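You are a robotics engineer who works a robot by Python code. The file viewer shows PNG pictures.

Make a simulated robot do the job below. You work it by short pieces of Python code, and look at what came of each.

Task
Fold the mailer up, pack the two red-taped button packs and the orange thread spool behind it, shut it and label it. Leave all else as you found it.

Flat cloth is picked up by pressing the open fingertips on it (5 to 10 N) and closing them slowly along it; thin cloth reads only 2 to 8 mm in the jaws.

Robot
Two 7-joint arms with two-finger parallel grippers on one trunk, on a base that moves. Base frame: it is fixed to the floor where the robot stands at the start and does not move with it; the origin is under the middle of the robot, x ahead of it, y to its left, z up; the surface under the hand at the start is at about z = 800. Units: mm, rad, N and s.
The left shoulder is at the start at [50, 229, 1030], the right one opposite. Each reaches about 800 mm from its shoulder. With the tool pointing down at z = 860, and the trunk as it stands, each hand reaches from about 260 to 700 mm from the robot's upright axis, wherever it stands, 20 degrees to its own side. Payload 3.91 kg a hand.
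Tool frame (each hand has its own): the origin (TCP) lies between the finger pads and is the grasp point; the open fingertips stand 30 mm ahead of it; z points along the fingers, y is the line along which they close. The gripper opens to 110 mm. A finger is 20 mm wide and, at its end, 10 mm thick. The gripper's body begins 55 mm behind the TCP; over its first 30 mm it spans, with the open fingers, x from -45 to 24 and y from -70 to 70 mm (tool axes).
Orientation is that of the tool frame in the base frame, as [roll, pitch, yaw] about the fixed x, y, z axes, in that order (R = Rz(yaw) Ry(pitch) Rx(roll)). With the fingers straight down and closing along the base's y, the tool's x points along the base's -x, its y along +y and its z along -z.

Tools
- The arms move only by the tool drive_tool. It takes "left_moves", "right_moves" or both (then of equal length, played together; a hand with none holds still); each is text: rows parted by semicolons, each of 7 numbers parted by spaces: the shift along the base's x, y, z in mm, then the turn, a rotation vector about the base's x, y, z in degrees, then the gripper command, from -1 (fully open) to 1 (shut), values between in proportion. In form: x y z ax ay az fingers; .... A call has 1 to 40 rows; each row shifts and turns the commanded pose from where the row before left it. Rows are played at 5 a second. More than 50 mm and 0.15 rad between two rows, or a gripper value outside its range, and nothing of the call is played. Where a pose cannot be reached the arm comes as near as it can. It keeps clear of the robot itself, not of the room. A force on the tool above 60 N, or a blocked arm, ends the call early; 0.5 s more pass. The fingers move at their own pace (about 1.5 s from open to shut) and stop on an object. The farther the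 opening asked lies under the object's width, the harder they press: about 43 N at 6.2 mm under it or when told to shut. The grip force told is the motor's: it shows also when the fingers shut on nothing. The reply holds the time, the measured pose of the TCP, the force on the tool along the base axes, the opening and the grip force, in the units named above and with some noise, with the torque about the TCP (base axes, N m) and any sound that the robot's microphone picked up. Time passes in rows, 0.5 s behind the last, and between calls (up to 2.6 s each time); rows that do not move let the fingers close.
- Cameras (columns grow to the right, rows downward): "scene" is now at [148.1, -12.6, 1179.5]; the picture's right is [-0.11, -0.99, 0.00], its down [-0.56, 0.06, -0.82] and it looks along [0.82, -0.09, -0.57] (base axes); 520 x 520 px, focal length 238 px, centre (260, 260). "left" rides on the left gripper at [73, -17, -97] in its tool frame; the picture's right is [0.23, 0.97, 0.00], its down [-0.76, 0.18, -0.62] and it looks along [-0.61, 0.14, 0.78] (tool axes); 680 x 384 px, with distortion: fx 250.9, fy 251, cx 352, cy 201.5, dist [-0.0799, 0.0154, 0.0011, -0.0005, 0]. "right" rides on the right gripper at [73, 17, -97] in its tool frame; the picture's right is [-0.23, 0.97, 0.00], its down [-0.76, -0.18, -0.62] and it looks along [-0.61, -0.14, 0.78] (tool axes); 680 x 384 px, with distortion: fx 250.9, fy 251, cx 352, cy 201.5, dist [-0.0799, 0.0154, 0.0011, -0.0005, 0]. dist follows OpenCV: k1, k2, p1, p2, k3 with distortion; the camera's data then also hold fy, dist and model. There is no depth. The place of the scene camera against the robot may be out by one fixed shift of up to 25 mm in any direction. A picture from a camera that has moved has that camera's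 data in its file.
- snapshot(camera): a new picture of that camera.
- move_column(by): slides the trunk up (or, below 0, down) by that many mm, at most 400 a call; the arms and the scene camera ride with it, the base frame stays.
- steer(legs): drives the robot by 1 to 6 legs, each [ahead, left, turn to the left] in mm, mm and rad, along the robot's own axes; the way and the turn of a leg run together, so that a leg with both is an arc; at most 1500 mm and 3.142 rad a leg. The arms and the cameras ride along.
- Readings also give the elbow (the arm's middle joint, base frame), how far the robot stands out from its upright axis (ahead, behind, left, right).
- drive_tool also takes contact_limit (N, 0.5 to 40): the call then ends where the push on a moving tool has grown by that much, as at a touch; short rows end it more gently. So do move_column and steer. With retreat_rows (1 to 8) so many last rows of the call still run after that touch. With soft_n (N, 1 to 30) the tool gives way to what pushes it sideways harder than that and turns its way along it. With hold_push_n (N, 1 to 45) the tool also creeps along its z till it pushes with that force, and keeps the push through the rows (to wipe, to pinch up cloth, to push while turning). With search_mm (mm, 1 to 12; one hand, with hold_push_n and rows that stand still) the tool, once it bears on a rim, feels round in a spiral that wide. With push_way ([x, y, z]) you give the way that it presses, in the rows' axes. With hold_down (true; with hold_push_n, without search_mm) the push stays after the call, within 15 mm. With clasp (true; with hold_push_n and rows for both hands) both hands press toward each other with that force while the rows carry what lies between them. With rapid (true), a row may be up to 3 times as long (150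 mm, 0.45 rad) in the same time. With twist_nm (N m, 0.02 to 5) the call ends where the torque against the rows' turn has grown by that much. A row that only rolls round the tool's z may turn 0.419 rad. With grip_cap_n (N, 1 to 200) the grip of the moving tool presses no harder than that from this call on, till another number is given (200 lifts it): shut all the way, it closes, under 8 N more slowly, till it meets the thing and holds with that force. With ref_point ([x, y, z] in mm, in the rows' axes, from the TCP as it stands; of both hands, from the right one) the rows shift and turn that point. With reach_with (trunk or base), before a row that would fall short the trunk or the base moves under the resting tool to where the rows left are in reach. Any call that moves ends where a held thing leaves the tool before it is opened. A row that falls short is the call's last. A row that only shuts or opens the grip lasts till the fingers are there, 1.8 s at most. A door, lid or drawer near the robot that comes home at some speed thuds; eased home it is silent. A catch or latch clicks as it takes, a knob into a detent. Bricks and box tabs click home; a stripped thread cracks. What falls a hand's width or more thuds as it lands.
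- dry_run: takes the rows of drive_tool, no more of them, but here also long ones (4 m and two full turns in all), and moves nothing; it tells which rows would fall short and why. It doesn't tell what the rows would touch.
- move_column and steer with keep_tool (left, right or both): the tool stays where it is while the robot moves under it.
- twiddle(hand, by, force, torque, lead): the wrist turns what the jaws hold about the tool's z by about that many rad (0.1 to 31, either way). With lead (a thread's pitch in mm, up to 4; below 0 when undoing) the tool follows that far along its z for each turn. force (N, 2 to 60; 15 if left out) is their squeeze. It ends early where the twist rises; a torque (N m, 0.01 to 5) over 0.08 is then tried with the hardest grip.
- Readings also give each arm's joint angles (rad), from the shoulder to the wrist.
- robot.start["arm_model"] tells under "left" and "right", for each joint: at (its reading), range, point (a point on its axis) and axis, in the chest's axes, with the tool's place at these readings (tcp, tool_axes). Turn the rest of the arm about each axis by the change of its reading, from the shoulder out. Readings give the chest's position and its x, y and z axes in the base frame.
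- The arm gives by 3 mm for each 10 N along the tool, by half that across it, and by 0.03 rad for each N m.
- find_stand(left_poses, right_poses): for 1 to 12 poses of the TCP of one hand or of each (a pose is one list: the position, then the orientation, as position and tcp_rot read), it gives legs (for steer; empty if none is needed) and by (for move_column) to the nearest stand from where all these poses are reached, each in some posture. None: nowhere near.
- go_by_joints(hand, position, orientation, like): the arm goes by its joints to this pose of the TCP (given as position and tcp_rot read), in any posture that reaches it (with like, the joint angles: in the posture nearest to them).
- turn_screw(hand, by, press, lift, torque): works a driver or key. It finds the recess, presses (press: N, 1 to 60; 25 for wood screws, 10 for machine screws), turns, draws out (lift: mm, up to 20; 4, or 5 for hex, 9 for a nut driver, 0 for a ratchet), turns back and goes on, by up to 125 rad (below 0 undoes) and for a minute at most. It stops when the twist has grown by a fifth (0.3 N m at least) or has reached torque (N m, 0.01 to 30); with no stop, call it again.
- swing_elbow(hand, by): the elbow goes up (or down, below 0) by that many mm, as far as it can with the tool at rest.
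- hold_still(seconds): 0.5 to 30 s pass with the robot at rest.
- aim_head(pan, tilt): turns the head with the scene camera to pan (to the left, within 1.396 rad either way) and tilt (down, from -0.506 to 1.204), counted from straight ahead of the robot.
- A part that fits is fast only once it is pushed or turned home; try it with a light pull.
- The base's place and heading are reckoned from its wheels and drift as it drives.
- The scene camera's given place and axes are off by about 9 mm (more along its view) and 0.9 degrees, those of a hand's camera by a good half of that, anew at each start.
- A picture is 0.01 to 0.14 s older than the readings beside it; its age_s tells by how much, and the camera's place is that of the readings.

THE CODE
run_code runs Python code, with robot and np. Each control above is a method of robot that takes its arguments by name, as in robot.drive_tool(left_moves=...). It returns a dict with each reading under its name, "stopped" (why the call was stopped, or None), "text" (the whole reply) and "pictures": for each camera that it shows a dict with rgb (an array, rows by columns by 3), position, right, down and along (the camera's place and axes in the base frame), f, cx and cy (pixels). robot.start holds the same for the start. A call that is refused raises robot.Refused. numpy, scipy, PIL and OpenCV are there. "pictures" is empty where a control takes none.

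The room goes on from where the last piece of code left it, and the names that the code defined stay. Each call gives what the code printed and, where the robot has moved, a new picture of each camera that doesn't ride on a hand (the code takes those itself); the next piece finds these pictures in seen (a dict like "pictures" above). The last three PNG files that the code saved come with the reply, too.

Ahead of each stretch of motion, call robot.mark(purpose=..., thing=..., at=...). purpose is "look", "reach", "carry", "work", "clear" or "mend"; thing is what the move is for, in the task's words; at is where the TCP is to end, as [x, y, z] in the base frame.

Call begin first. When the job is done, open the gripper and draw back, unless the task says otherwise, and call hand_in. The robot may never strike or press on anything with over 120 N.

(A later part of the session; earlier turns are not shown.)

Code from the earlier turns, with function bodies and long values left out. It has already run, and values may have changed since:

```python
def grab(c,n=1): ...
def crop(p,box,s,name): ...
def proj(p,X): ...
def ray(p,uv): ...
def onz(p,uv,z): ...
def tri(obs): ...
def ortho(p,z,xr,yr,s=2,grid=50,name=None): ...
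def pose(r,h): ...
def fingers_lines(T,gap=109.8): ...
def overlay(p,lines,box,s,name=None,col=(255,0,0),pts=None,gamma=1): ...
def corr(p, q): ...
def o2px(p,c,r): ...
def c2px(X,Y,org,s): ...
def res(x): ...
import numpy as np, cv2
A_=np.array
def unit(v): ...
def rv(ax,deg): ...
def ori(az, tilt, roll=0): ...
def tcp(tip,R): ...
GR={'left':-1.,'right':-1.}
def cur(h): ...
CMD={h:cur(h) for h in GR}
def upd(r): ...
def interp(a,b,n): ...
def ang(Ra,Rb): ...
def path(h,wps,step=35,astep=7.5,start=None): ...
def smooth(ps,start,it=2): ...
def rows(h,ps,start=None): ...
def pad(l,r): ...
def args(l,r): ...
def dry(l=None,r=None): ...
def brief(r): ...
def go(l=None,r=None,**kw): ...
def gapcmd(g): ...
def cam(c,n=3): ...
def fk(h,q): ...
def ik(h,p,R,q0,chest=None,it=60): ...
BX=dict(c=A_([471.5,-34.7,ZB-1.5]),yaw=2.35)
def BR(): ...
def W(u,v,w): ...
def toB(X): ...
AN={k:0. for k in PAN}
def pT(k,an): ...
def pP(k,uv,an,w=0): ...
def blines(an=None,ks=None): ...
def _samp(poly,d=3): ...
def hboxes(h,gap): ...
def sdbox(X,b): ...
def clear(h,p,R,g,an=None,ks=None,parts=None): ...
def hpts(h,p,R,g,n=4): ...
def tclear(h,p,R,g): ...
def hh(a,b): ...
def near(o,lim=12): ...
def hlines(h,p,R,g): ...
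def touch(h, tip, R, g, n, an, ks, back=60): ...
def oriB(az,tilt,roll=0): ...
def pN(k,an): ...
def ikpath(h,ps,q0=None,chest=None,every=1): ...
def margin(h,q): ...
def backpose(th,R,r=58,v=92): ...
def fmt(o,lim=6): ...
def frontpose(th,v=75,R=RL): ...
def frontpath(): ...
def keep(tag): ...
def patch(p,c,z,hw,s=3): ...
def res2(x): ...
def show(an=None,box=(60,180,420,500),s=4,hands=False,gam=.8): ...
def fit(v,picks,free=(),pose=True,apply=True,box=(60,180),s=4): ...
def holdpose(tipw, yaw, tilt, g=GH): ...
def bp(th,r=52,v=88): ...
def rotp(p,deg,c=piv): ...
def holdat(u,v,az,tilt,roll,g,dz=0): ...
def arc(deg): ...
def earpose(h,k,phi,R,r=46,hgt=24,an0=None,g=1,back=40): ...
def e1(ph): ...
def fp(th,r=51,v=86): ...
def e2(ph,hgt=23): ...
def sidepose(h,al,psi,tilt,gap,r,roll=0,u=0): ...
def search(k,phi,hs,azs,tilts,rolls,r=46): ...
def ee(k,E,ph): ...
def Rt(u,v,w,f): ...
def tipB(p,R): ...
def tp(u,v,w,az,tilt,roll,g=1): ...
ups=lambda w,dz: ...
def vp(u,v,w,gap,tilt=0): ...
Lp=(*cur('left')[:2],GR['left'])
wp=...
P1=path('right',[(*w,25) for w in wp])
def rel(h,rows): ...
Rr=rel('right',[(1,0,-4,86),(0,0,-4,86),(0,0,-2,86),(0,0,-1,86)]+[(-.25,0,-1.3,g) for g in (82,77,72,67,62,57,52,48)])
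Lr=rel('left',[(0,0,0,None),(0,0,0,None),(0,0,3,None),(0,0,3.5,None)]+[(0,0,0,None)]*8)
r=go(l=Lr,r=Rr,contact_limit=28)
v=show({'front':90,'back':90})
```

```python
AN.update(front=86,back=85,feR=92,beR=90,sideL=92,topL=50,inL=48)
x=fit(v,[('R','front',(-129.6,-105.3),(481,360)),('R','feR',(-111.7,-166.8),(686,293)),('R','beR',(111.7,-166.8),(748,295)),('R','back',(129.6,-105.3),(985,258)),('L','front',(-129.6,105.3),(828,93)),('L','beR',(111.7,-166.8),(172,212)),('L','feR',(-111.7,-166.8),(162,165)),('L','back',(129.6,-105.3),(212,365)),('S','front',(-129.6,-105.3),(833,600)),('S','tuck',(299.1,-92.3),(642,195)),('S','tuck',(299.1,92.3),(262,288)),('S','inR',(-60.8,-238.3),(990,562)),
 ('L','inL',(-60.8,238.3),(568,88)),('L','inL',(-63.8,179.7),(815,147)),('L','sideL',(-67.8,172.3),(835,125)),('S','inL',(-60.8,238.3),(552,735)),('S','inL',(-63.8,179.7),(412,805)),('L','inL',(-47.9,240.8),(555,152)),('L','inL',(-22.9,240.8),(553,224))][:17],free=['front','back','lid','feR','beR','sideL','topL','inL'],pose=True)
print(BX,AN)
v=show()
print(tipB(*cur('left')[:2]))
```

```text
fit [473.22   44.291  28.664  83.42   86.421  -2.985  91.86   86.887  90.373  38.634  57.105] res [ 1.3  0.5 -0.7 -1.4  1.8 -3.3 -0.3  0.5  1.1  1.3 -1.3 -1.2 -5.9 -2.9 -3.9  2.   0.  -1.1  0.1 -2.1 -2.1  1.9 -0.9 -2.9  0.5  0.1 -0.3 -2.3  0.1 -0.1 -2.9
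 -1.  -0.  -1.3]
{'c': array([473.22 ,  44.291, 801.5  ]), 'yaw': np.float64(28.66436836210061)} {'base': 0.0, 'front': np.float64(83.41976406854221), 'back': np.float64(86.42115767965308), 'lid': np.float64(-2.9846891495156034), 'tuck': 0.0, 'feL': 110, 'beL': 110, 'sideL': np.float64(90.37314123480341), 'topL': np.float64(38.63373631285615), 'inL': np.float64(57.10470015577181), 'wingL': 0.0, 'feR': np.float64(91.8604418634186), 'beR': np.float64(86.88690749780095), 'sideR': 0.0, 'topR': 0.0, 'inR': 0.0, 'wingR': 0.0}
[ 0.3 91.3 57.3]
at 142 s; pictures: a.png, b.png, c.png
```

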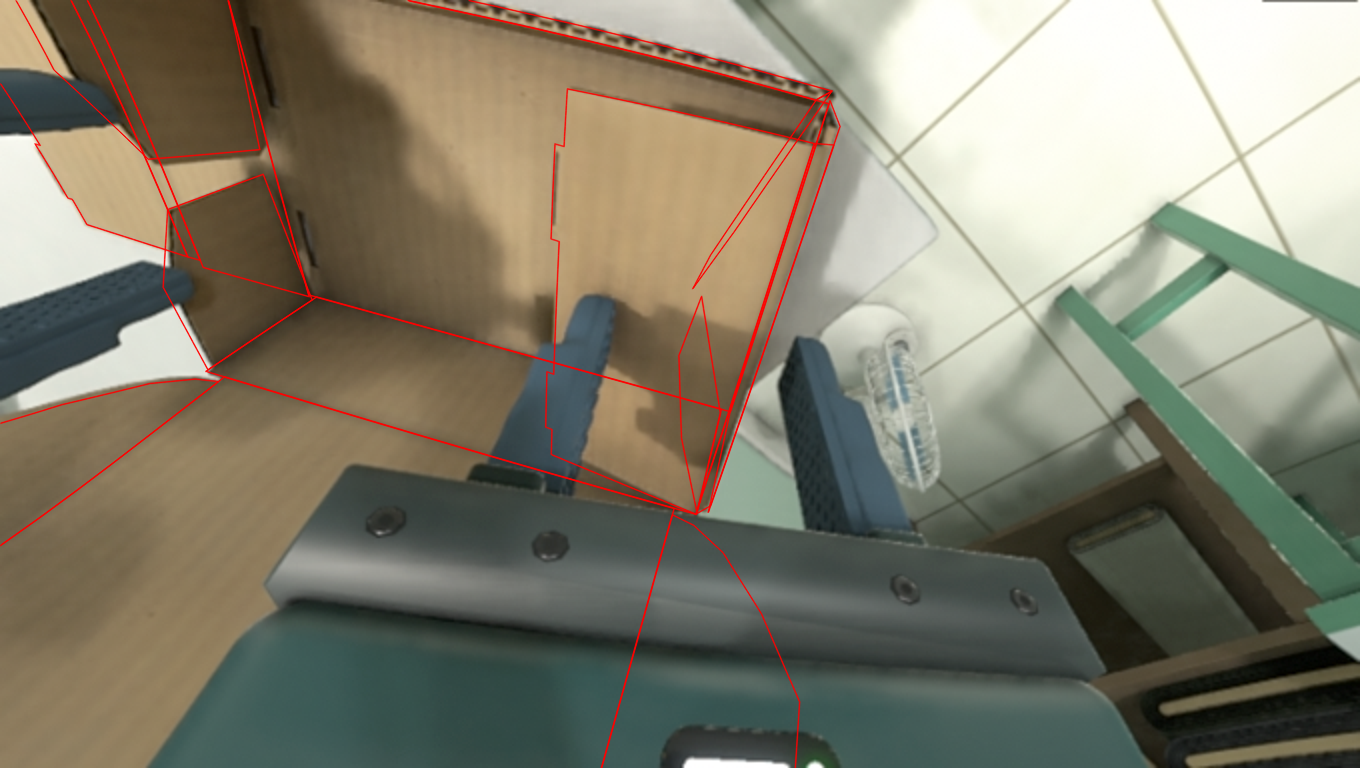

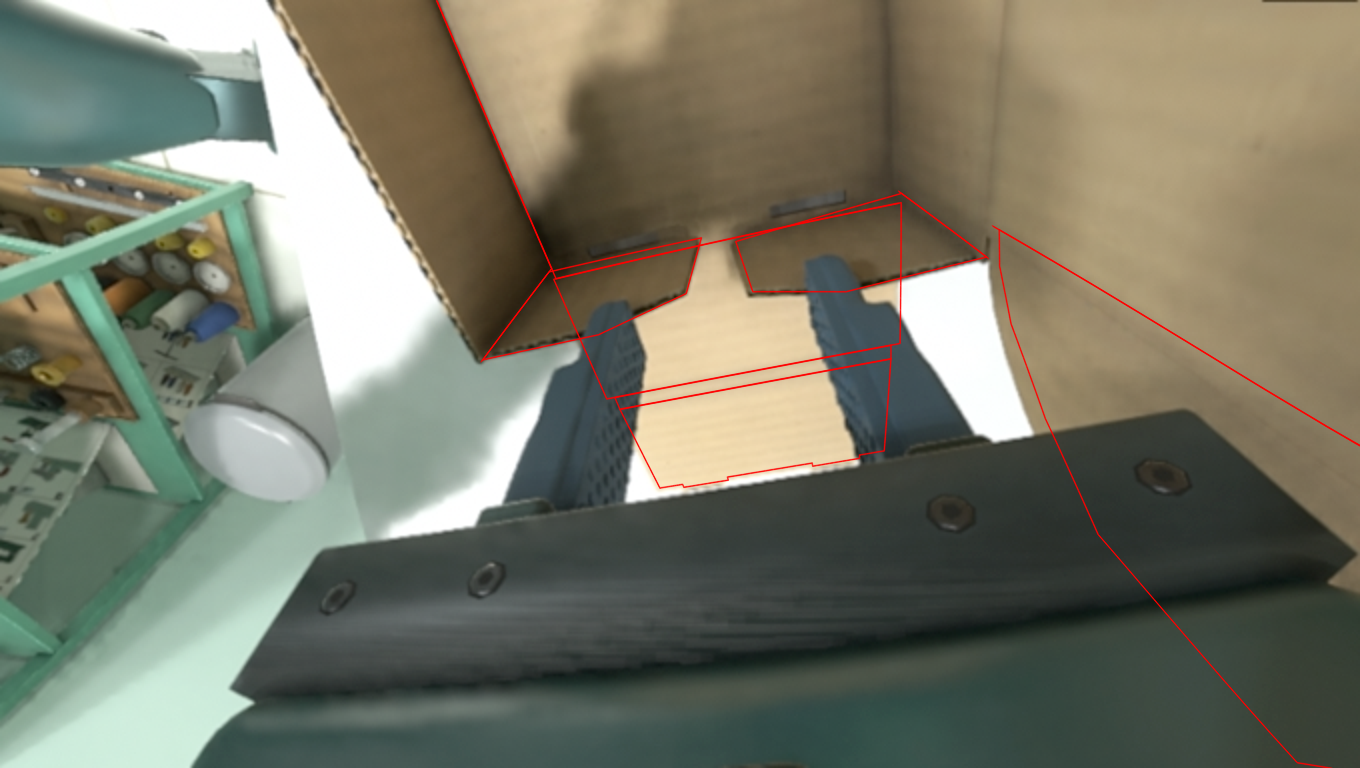

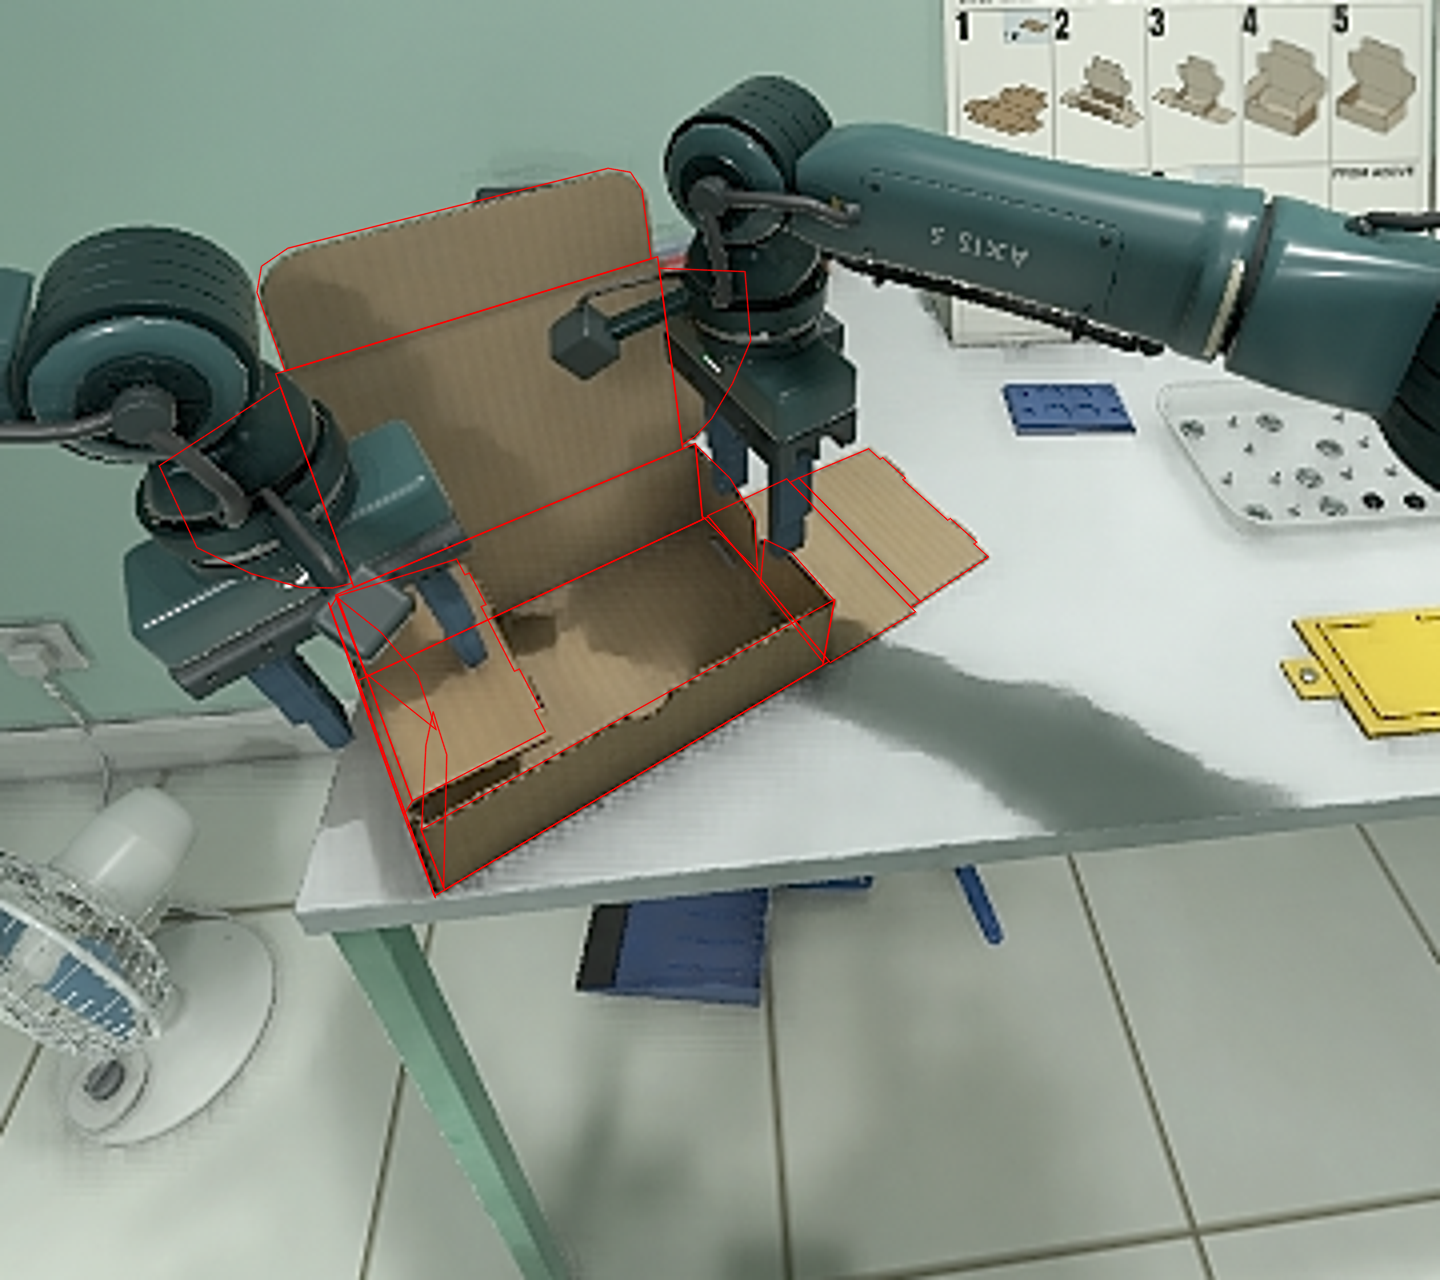

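```python
def pads(h,p,R,g):
    gp=(1-g)*27.5
    return [np.round(toB(p+R[:,2]*30+R[:,1]*s*gp),1) for s in(-1,1)]
AN.update(front=89,back=89,feL=95,beL=95)
print('now',pads('left',*cur('left')[:2],GR['left']))
seq=[(90,100,9,56,43),(90,110,8,54,43),(90,120,6,50,43),(90,130,5,45,43),(90,140,3,39,44),(90,150,2,32,44),(90,160,0,25,45),(90,170,0,18,46),(90,178,0,12,46)]
for a in seq:
    (p,R,g),an=sidepose('left',*a)
    print(a,pads('left',p,R,g),fmt(clear('left',p,R,g,an),8),hh((p,R,g),(*cur('right')[:2],GR['right'])))
```

```text
now [array([-0.1, 64.7, 61.9]), array([  0.7, 117.9,  52.8])]
(90, 100, 9, 56, 43) [array([-0. , 66.1, 62.1]), array([ -0. , 121.4,  53.4])] {'inL': (0.1, 'tip-')} 47.7
(90, 110, 8, 54, 43) [array([-0. , 66.9, 55. ]), array([ -0. , 120.4,  47.5])] {'inL': (0.0, 'tip-')} 46.8
(90, 120, 6, 50, 43) [array([-0. , 68.8, 48.1]), array([ -0. , 118.5,  42.9])] {'sideL': (7.4, 'tip+'), 'inL': (0.0, 'tip-')} 43.8
(90, 130, 5, 45, 43) [array([ 0. , 71.8, 41.5]), array([ -0. , 116.7,  37.6])] {'sideL': (5.5, 'tip+'), 'topL': (7.6, 'tip+'), 'inL': (0.0, 'tip-')} 42.9
(90, 140, 3, 39, 44) [array([-0. , 75.5, 34.5]), array([  0. , 114.5,  32.4])] {'sideL': (3.3, 'tip+'), 'topL': (4.8, 'fin+'), 'inL': (0.0, 'tip-')} 39.7
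(90, 150, 2, 32, 44) [array([-0. , 80.4, 29.2]), array([ -0. , 112.4,  28.1])] {'sideL': (1.3, 'tip+'), 'topL': (2.4, 'fin+'), 'inL': (0.0, 'tip-')} 39.6
(90, 160, 0, 25, 45) [array([ 0. , 86.5, 23.6]), array([  0. , 111.5,  23.6])] {'sideL': (0.2, 'fin+'), 'topL': (0.2, 'fin+'), 'inL': (0.1, 'tip-')} 39.7
(90, 170, 0, 18, 46) [array([-0. , 93. , 19.1]), array([  0. , 111. ,  19.1])] {'feL': (5.4, 'tip-'), 'beL': (5.4, 'tip-'), 'sideL': (-0.2, 'fin+'), 'topL': (-0.2, 'fin+'), 'inL': (0.0, 'tip-')} 44.4
(90, 178, 0, 12, 46) [array([ 0. , 99.2, 17. ]), array([  0. , 111.2,  17. ])] {'feL': (-0.8, 'tip-'), 'beL': (-0.8, 'tip-'), 'sideL': (-0.0, 'fin+'), 'topL': (-0.0, 'fin+'), 'inL': (0.0, 'tip-')} 48.2
at 142 s; pictures: none, as the robot has not moved
```

```python
def pinch(h,vin,w,gap,tilt=0,u=0,roll=0):
    s=1 if h=='left' else -1
    R=oriB(-90*s,tilt,roll*s);g=gapcmd(gap)
    tip=W(u,s*vin,w)+R[:,1]*s*np.sign(R[:,1]@BR()[:,1])*gap/2
    return (tcp(tip,R),R,g)
CMD['left']=(cur('left')[0]-[0,0,1],cur('left')[1])
Lr=[pinch('left',*a) for a in [(65,61.5,54,9),(65.3,61.5,50.5,7),(66,60.5,47,5),(66.5,57.5,47,4),(67.5,54,44,3),(68.5,50,44,2),(70,46,41,1),(72,41.5,41,0),(74,38,37.5,0),(76.5,34,34.5,0),(80.5,29,31,0),(83.5,26,28,0),(86.8,23.5,24.8,0),(90,21,21.5,0),(93.2,19,18.3,0),(96.3,18,15.2,0),(99.4,17,12,0)]]
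for x in Lr[:4]+Lr[-2:]: print(pads('left',*x))
Rr=rel('right',[(0,0,-2,47),(0,0,-1.5,43.5),(0,0,-1.5,43.5)]+[(0,0,0,43.5)]*(len(Lr)-3))
robot.mark(purpose='work',thing='left inner wall of the mailer',at=[float(x) for x in Lr[-1][0]])
r=go(l=Lr,r=Rr,contact_limit=22)
print(r['text'][-600:])
AN.update(sideL=90,topL=89,inL=89,front=89,back=89,lid=-3)
v=show()
```

```text
[array([ 0. , 65. , 61.5]), array([  0. , 118.3,  53.1])]
[array([ 0. , 65.3, 61.5]), array([  0. , 115.4,  55.3])]
[array([ 0. , 66. , 60.5]), array([  0. , 112.8,  56.4])]
[array([ 0. , 66.5, 57.5]), array([  0. , 113.4,  54.2])]
[array([ 0. , 96.3, 18. ]), array([ -0. , 111.5,  18. ])]
[array([ 0. , 99.4, 17. ]), array([  0. , 111.4,  17. ])]
t 145.5 stopped: None | left joints allow a turn about the tool's z of: [1.571, -4.363] / right joints allow a turn about the tool's z of: [4.014, -1.92]
  left [422.  136.6 854.7] err [-0.7 -0.2  6.2] 0.4deg F [-1.1, 0.4, 9.9] gap 11.4 16.5 q [1.695, 0.637, -1.948, 1.888, -1.574, 1.25, -1.41]
  right [521.9 -48.5 890.8] err [-0.2 -0.6  5.7] 0.4deg F [0.9, 0.7, 16.1] gap 42.2 0.1 q [1.445, 0.279, -1.482, 1.316, -1.705, 1.588, -1.042]
.1]
right_ft_torque: [-0.02, 0.01, -0.04]
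right_finger_gap: 42.2
right_gripper_force: 0.1
right_joint angles: [1.445, 0.279, -1.482, 1.316, -1.705, 1.588, -1.042]
right_elbow: [351.8, -295.0, 1073.8]
left joints allow a turn about the tool's z of: [1.571, -4.363]
right joints allow a turn about the tool's z of: [4.014, -1.92]
trunk travel left (down, up): [-332.0, 171.0]
robot x, y, heading: [-0.1, -2.1, 0.005]
stands out: [583.0, 295.0, 465.0, 359.0]
chest position: [-3.3, -0.6, 1112.4]
chest axes: [[1.0, -0.0001, 0.002], [0.0001, 1.0, 0.0], [-0.002, 0.0, 1.0]]
head pan, tilt: [-0.106, 0.602]
at 146 s; pictures: scene, a.png, b.png, c.png
```

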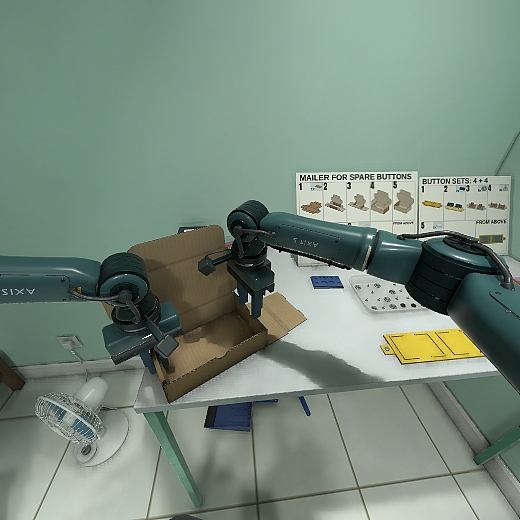

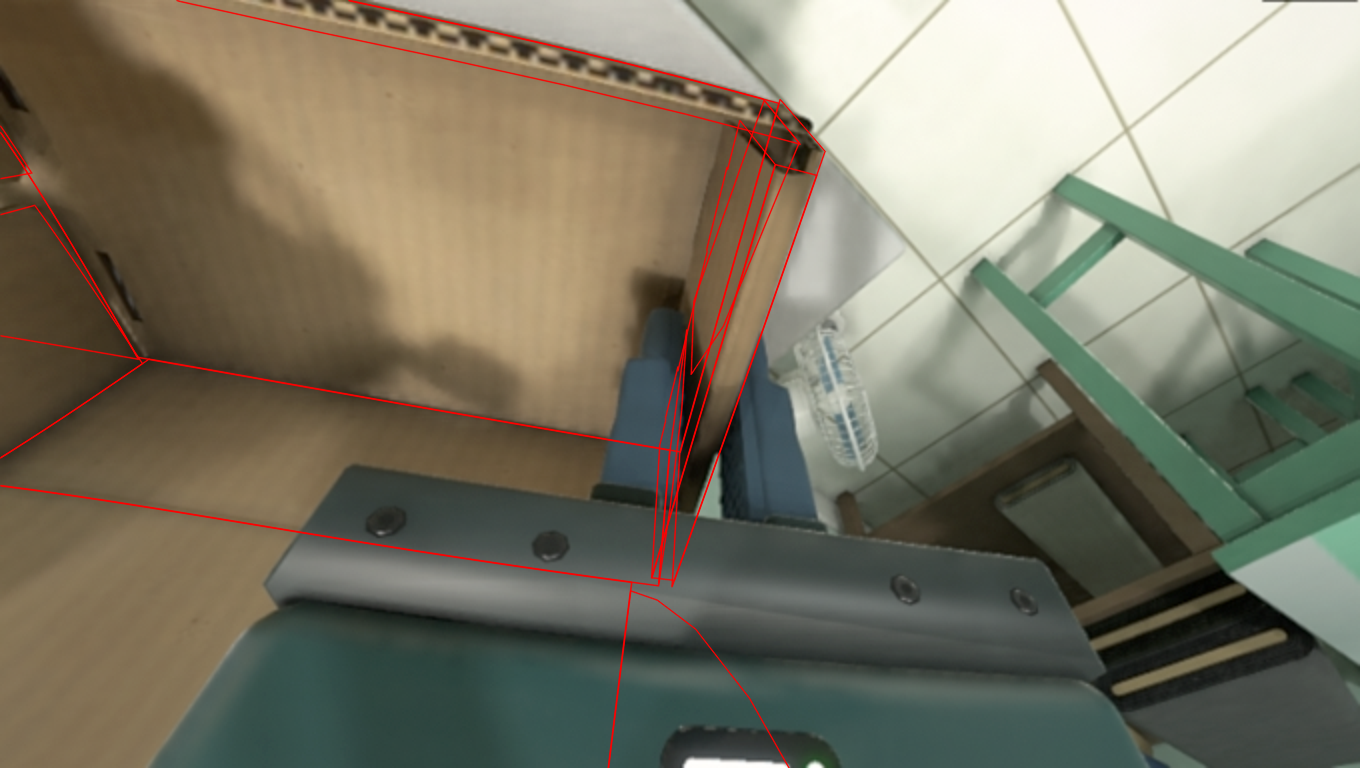

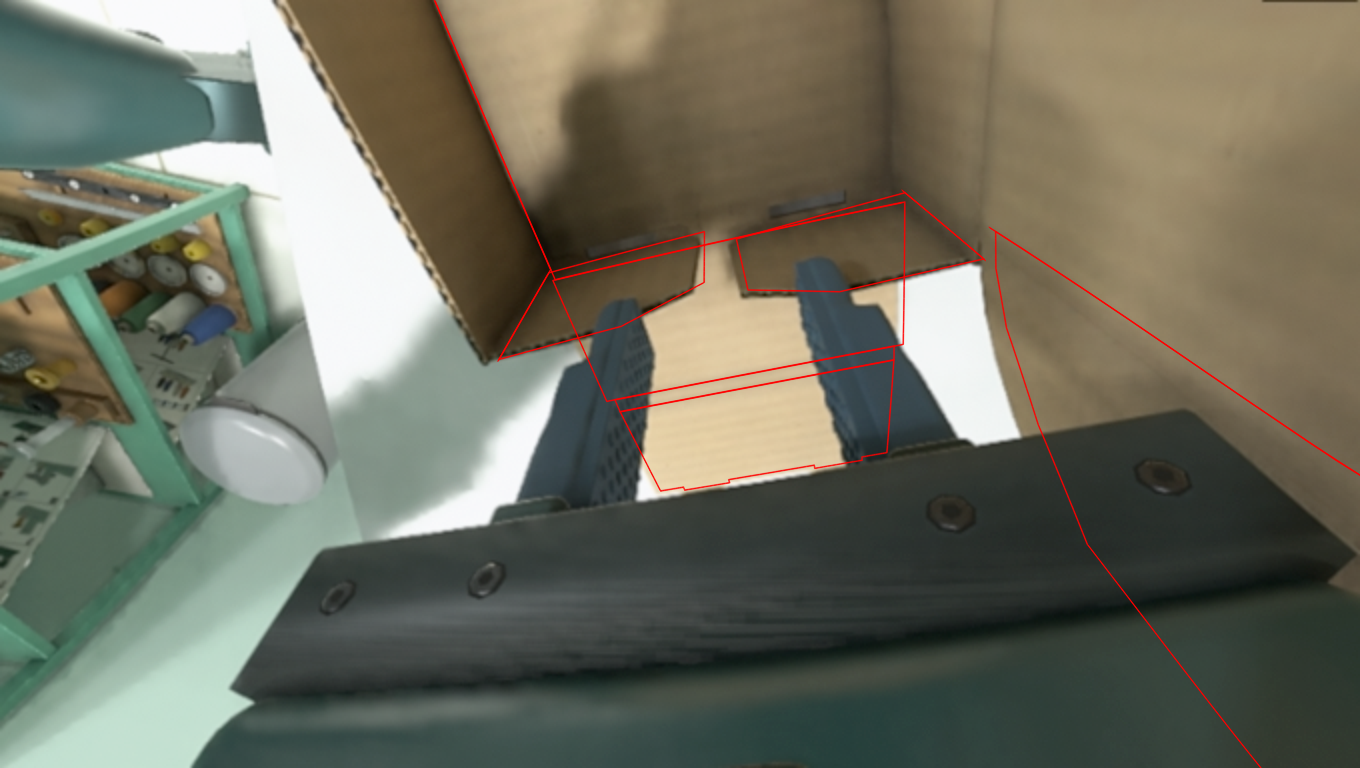

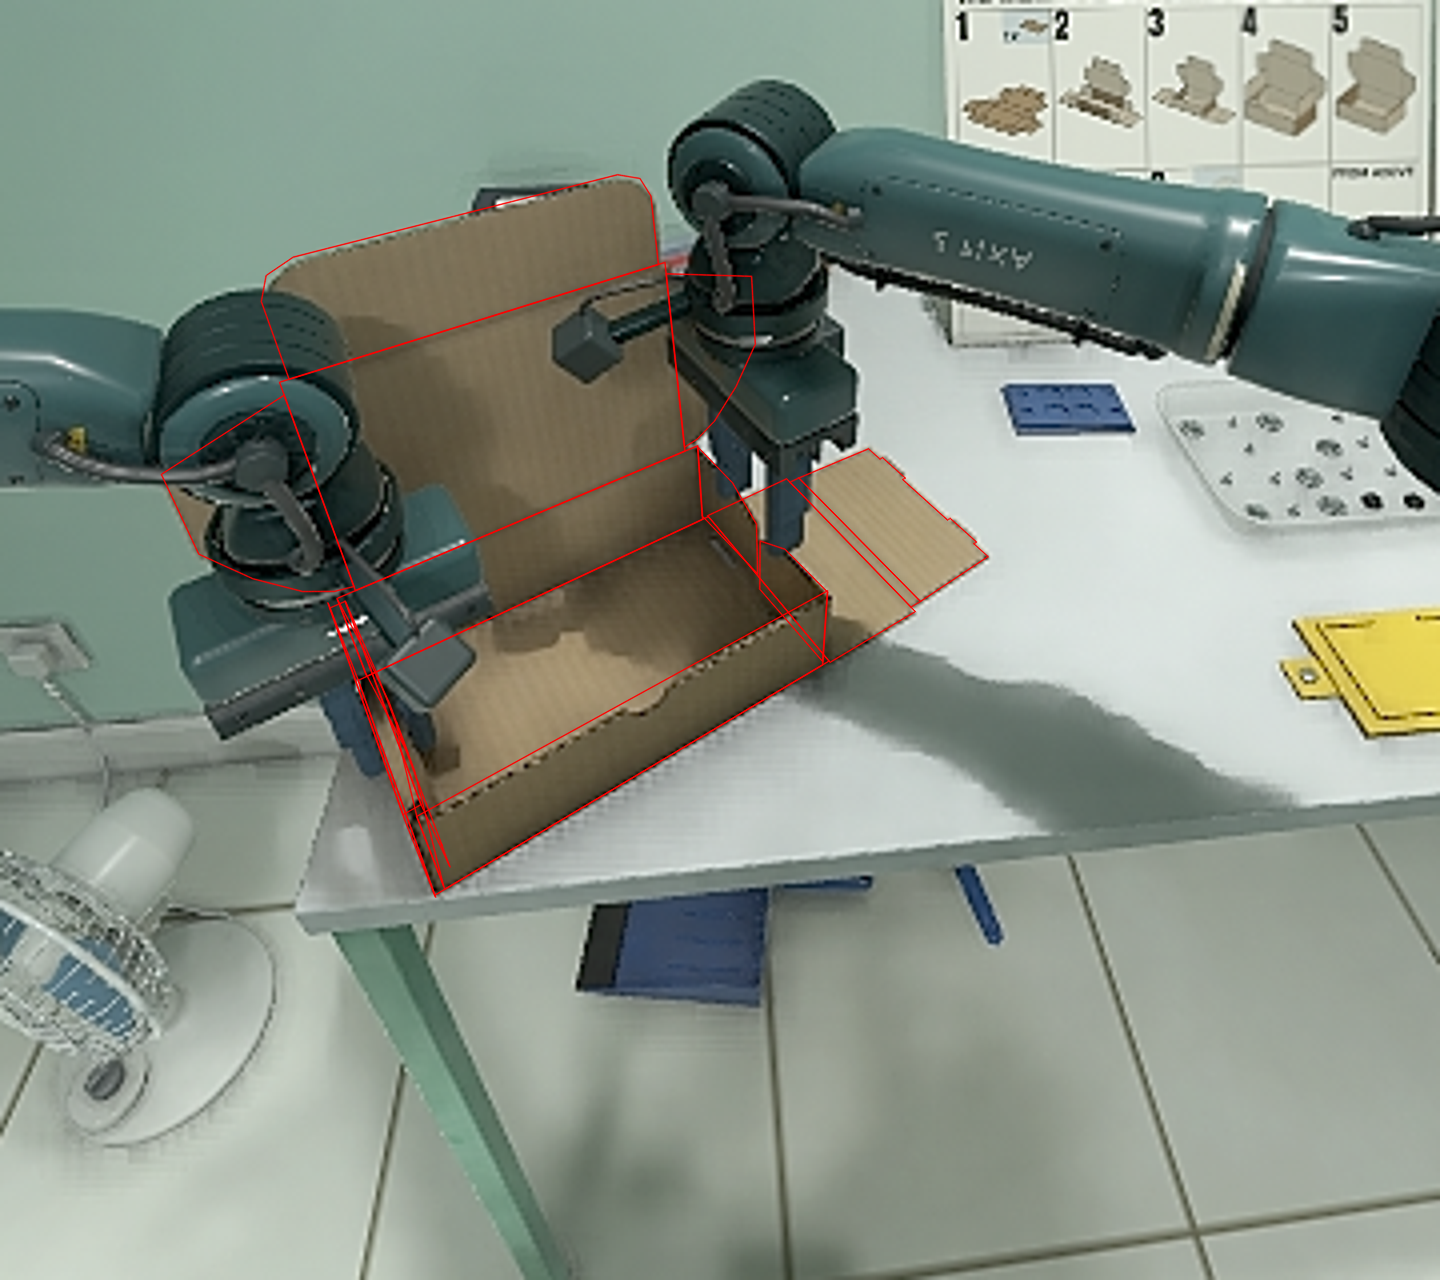

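```python
print(r['text']);print([k for k in r.keys()])
pl=cam('left',4);overlay(pl,[],(280,20,460,260),5,'a.png',gamma=.7)
```

```text
time_s: 145.5
left_position: [422.0, 136.6, 854.7]
left_tcp_rot: [-3.138, 0.006, -2.644]
left_ft_force: [-1.1, 0.4, 9.9]
left_ft_torque: [-0.03, -0.1, -0.12]
left_finger_gap: 11.4
left_gripper_force: 16.5
left_joint angles: [1.695, 0.637, -1.948, 1.888, -1.574, 1.25, -1.41]
left_elbow: [306.0, 398.5, 1135.3]
right_position: [521.9, -48.5, 890.8]
right_tcp_rot: [3.135, 0.001, 2.072]
right_ft_force: [0.9, 0.7, 16.1]
right_ft_torque: [-0.02, 0.01, -0.04]
right_finger_gap: 42.2
right_gripper_force: 0.1
right_joint angles: [1.445, 0.279, -1.482, 1.316, -1.705, 1.588, -1.042]
right_elbow: [351.8, -295.0, 1073.8]
left joints allow a turn about the tool's z of: [1.571, -4.363]
right joints allow a turn about the tool's z of: [4.014, -1.92]
trunk travel left (down, up): [-332.0, 171.0]
robot x, y, heading: [-0.1, -2.1, 0.005]
stands out: [583.0, 295.0, 465.0, 359.0]
chest position: [-3.3, -0.6, 1112.4]
chest axes: [[1.0, -0.0001, 0.002], [0.0001, 1.0, 0.0], [-0.002, 0.0, 1.0]]
head pan, tilt: [-0.106, 0.602]
['stopped', 'text', 'time_s', 'left_position', 'left_tcp_rot', 'left_ft_force', 'left_ft_torque', 'left_finger_gap', 'left_gripper_force', 'left_joint angles', 'left_elbow', 'right_position', 'right_tcp_rot', 'right_ft_force', 'right_ft_torque', 'right_finger_gap', 'right_gripper_force', 'right_joint angles', 'right_elbow', "left joints allow a turn about the tool's z of", "right joints allow a turn about the tool's z of", 'trunk travel left (down, up)', 'robot x, y, heading', 'stands out', 'chest position', 'chest axes', 'head pan, tilt', 'pictures']
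at 146 s; pictures: a.png
```

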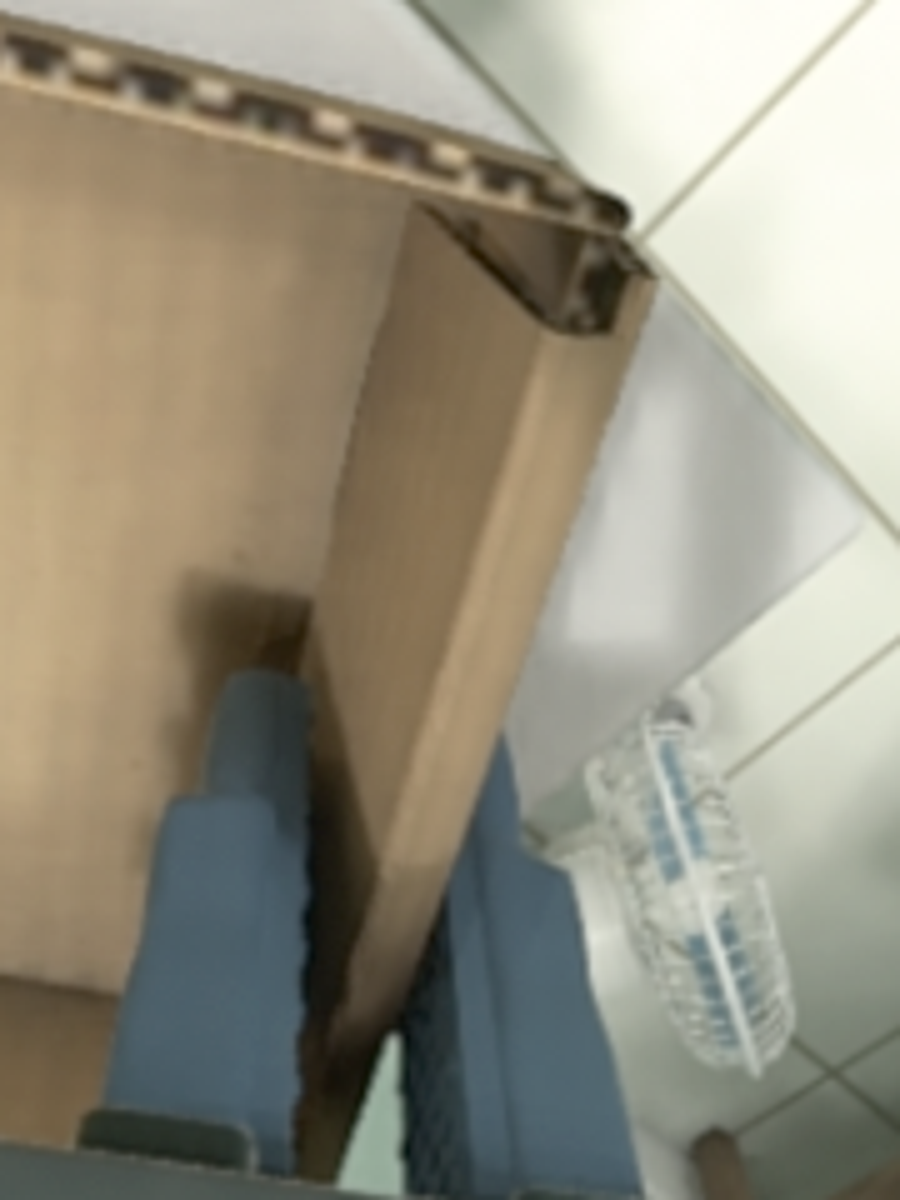

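```python
Lr=rel('left',[(0,.5,0,8.5),(0,0,0,8.5),(0,.3,0,5),(0,0,0,5),(0,0,0,5)])
r=go(l=Lr)
print([l for l in r['text'].split('\n') if 'ound' in l or 'lick' in l or 'heard' in l])
pl=cam('left',4);overlay(pl,[],(280,20,460,260),5,'a.png',gamma=.7)
```

```text
t 147.1 stopped: None | left joints allow a turn about the tool's z of: [1.571, -4.363]
  left [422.1 137.6 852.6] err [-0.2  0.1  4.1] 0.2deg F [-0.8, 1.3, 6.1] gap 8.5 25.6 q [1.689, 0.635, -1.95, 1.88, -1.567, 1.253, -1.419]
  right [521.9 -48.6 890.8] err [-0.2 -0.7  5.7] 0.4deg F [1.1, -0.6, 16.1] gap 42.0 0.1 q [1.445, 0.281, -1.482, 1.318, -1.705, 1.588, -1.042]
[]
at 147 s; pictures: scene, a.png
```

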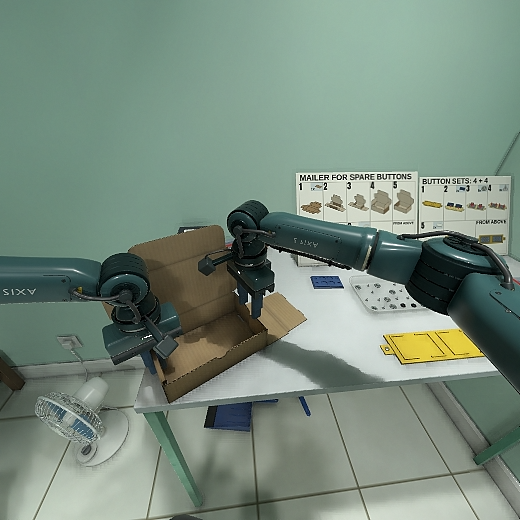

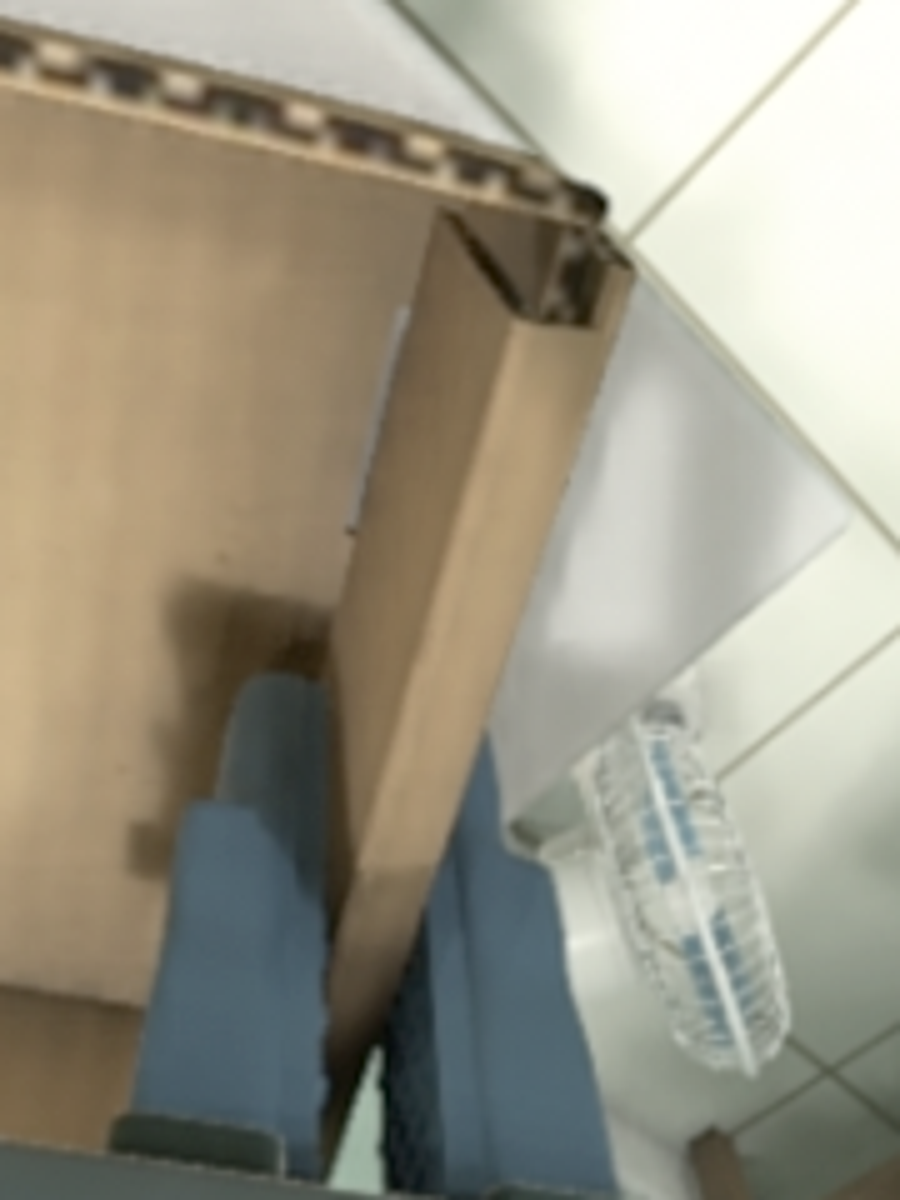

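```python
print(r['text']);print([k for k in r.keys()])
```

```text
time_s: 147.1
left_position: [422.1, 137.6, 852.6]
left_tcp_rot: [3.139, -0.002, -2.644]
left_ft_force: [-0.8, 1.3, 6.1]
left_mean force: [-1.3, 0.66, 5.81]
left_ft_torque: [-0.06, 0.14, -0.1]
left_finger_gap: 8.5
left_gripper_force: 25.6
left_joint angles: [1.689, 0.635, -1.95, 1.88, -1.567, 1.253, -1.419]
left_elbow: [310.6, 394.6, 1137.0]
right_position: [521.9, -48.6, 890.8]
right_tcp_rot: [3.135, 0.001, 2.072]
right_ft_force: [1.1, -0.6, 16.1]
right_mean force: [1.36, 1.42, 15.95]
right_ft_torque: [0.0, -0.02, -0.02]
right_finger_gap: 42.0
right_gripper_force: 0.1
right_joint angles: [1.445, 0.281, -1.482, 1.318, -1.705, 1.588, -1.042]
right_elbow: [351.8, -295.0, 1073.8]
left joints allow a turn about the tool's z of: [1.571, -4.363]
trunk travel left (down, up): [-332.0, 171.0]
robot x, y, heading: [-0.1, -2.1, 0.005]
stands out: [583.0, 295.0, 465.0, 359.0]
chest position: [-3.2, -0.5, 1112.4]
chest axes: [[1.0, 0.0, 0.0018], [0.0, 1.0, -0.0001], [-0.0018, 0.0001, 1.0]]
head pan, tilt: [-0.106, 0.602]
['stopped', 'text', 'time_s', 'left_position', 'left_tcp_rot', 'left_ft_force', 'left_mean force', 'left_ft_torque', 'left_finger_gap', 'left_gripper_force', 'left_joint angles', 'left_elbow', 'right_position', 'right_tcp_rot', 'right_ft_force', 'right_mean force', 'right_ft_torque', 'right_finger_gap', 'right_gripper_force', 'right_joint angles', 'right_elbow', "left joints allow a turn about the tool's z of", 'trunk travel left (down, up)', 'robot x, y, heading', 'stands out', 'chest position', 'chest axes', 'head pan, tilt', 'pictures']
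at 147 s; pictures: none, as the robot has not moved
```

```python
def snd(r): 
    base={'time_s','stopped','text','pictures'}
    print('extra:',[l for l in r['text'].split('\n') if not l.startswith(('left','right','time','trunk','robot x','stands','chest','head'))])
Lr=rel('left',[(0,0,-3,5),(0,0,-3,5),(0,0,-2,5),(0,0,-2,5),(0,0,0,5),(0,0,0,5)])
r=go(l=Lr,contact_limit=28);snd(r)
pl=cam('left',4);overlay(pl,[],(280,20,460,260),5,'a.png',gamma=.7)
```

```text
t 148.4 stopped: None | left joints allow a turn about the tool's z of: [1.571, -4.363]
  left [422.1 137.6 852.3] err [-0.2  0.1 13.8] 0.2deg F [-6.4, 5.9, 29.8] gap 8.5 25.8 q [1.686, 0.634, -1.946, 1.874, -1.569, 1.255, -1.421]
  right [521.7 -48.6 890.7] err [-0.4 -0.7  5.6] 0.7deg F [3.7, 2.0, 15.5] gap 42.0 0.1 q [1.443, 0.279, -1.484, 1.314, -1.709, 1.585, -1.044]
extra: []
at 148 s; pictures: scene, a.png
```

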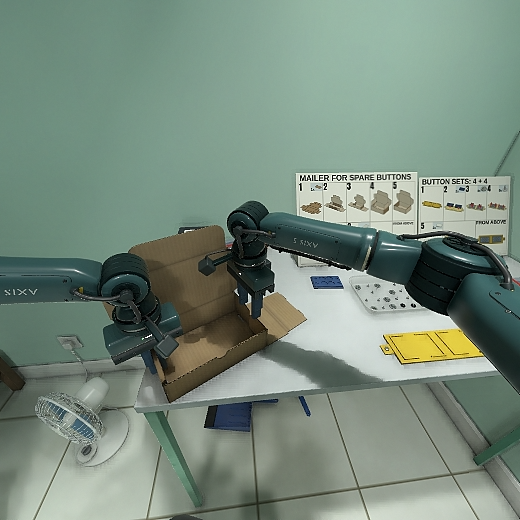

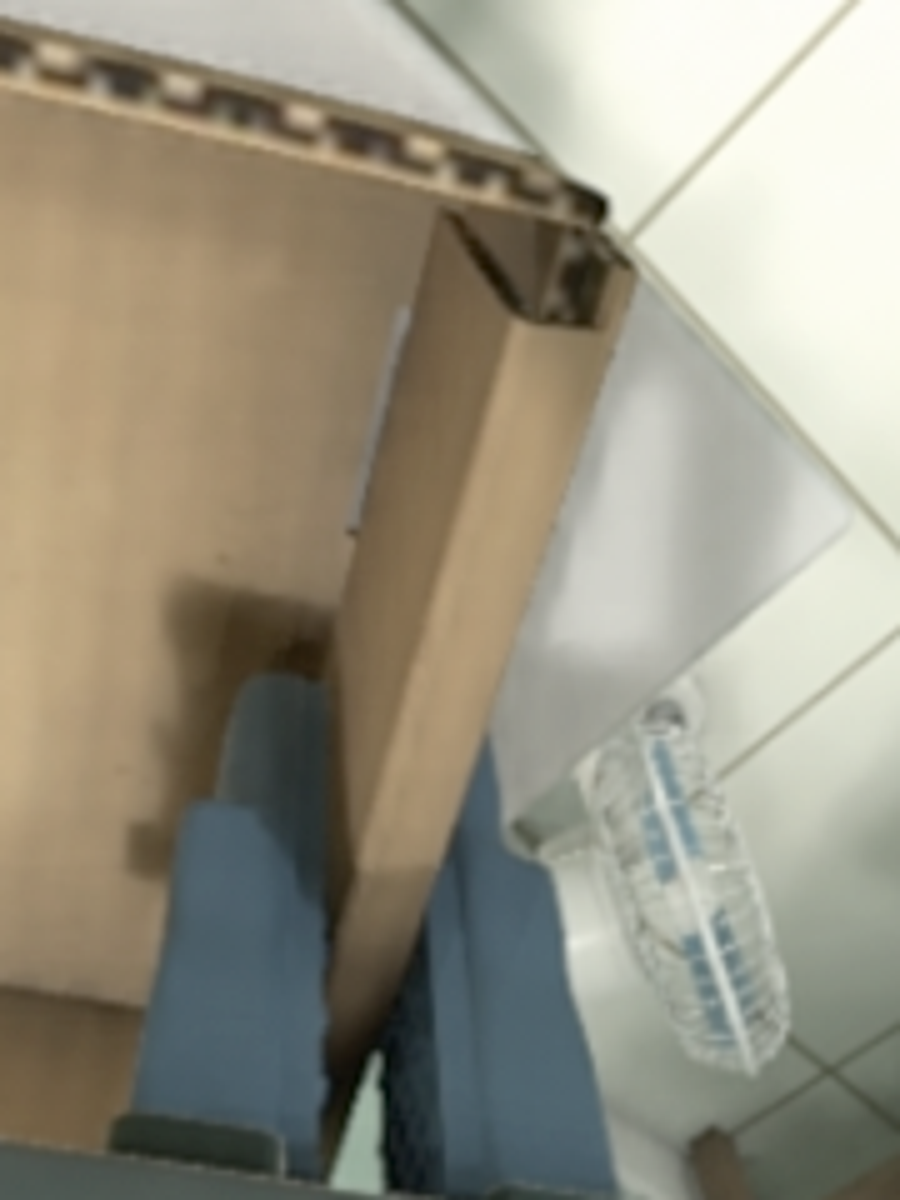

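```python
pl0=pl
Lr=rel('left',[(0,0,5,5),(0,0,4,5),(0,-.3,0,8.5),(0,-.3,0,8.5),(0,-.5,0,12),(0,0,0,12),(0,-1,1,15.5),(0,0,0,15.5)])
r=go(l=Lr);snd(r)
pl=cam('left',4);overlay(pl,[],(280,20,460,260),5,'a.png',gamma=.7)
```

```text
t 150.1 stopped: None | left joints allow a turn about the tool's z of: [1.571, -4.363]
  left [424.  135.7 849.7] err [0.7 0.1 1.2] 0.1deg F [0.4, -0.3, -1.1] gap 15.9 0.5 q [1.681, 0.63, -1.946, 1.876, -1.576, 1.248, -1.414]
  right [522.  -48.7 890.8] err [-0.1 -0.8  5.7] 0.3deg F [0.7, 0.6, 15.7] gap 42.1 0.1 q [1.445, 0.281, -1.482, 1.318, -1.705, 1.59, -1.042]
extra: []
at 150 s; pictures: scene, a.png
```

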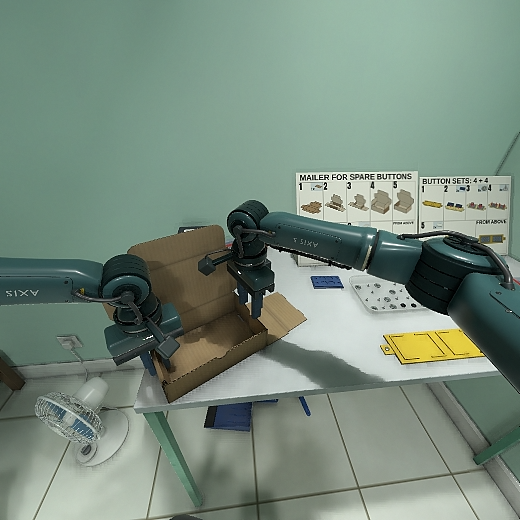

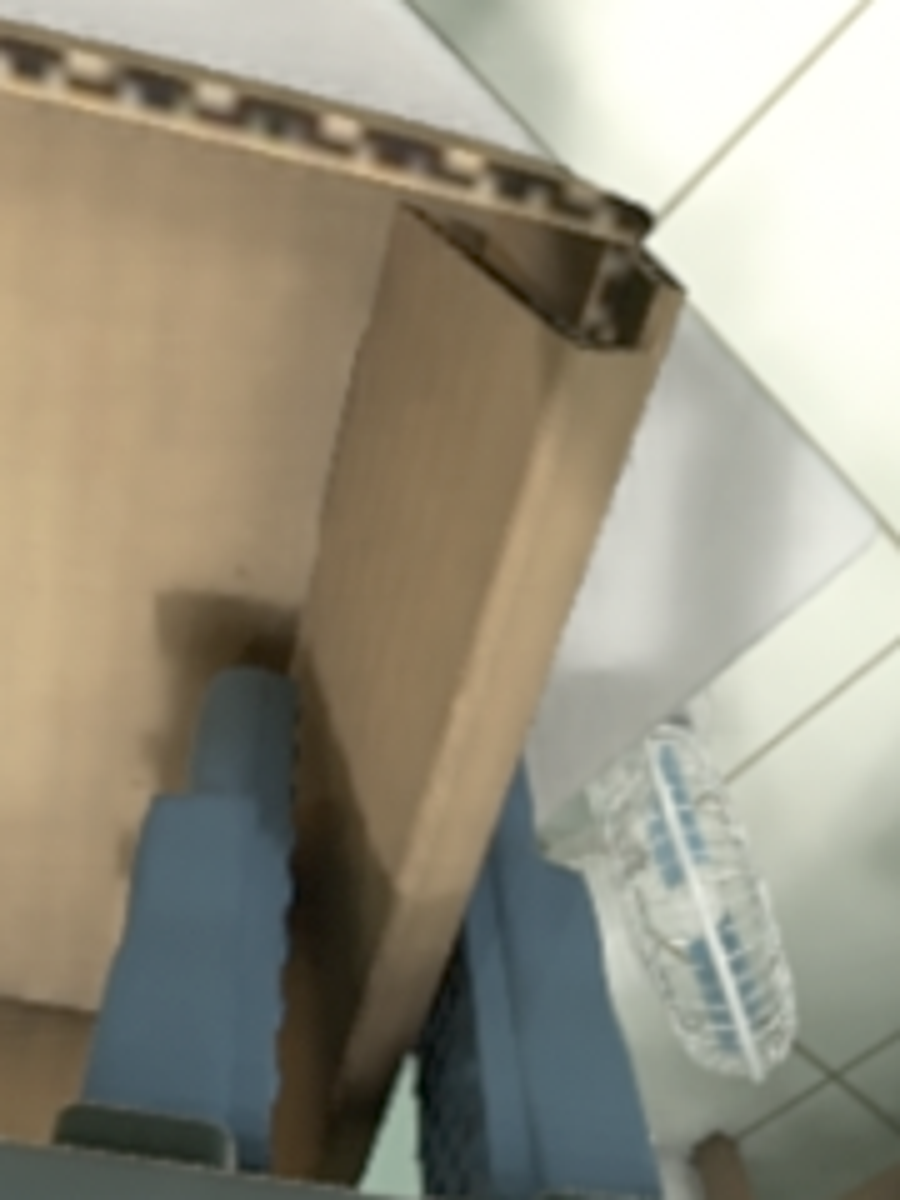

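```python
pr=cam('right',4);ps=cam('scene',4)
AN.update(topL=80,inL=93)
L=blines()
overlay(pr,L,(200,60,540,260),4,'b.png',gamma=.7)
overlay(ps,[],(130,330,210,420),12,'c.png',gamma=.6)
overlay(pl,L,(0,0,460,300),3,'a.png',gamma=.7)
```

```text
at 150 s; pictures: b.png, c.png, a.png
```

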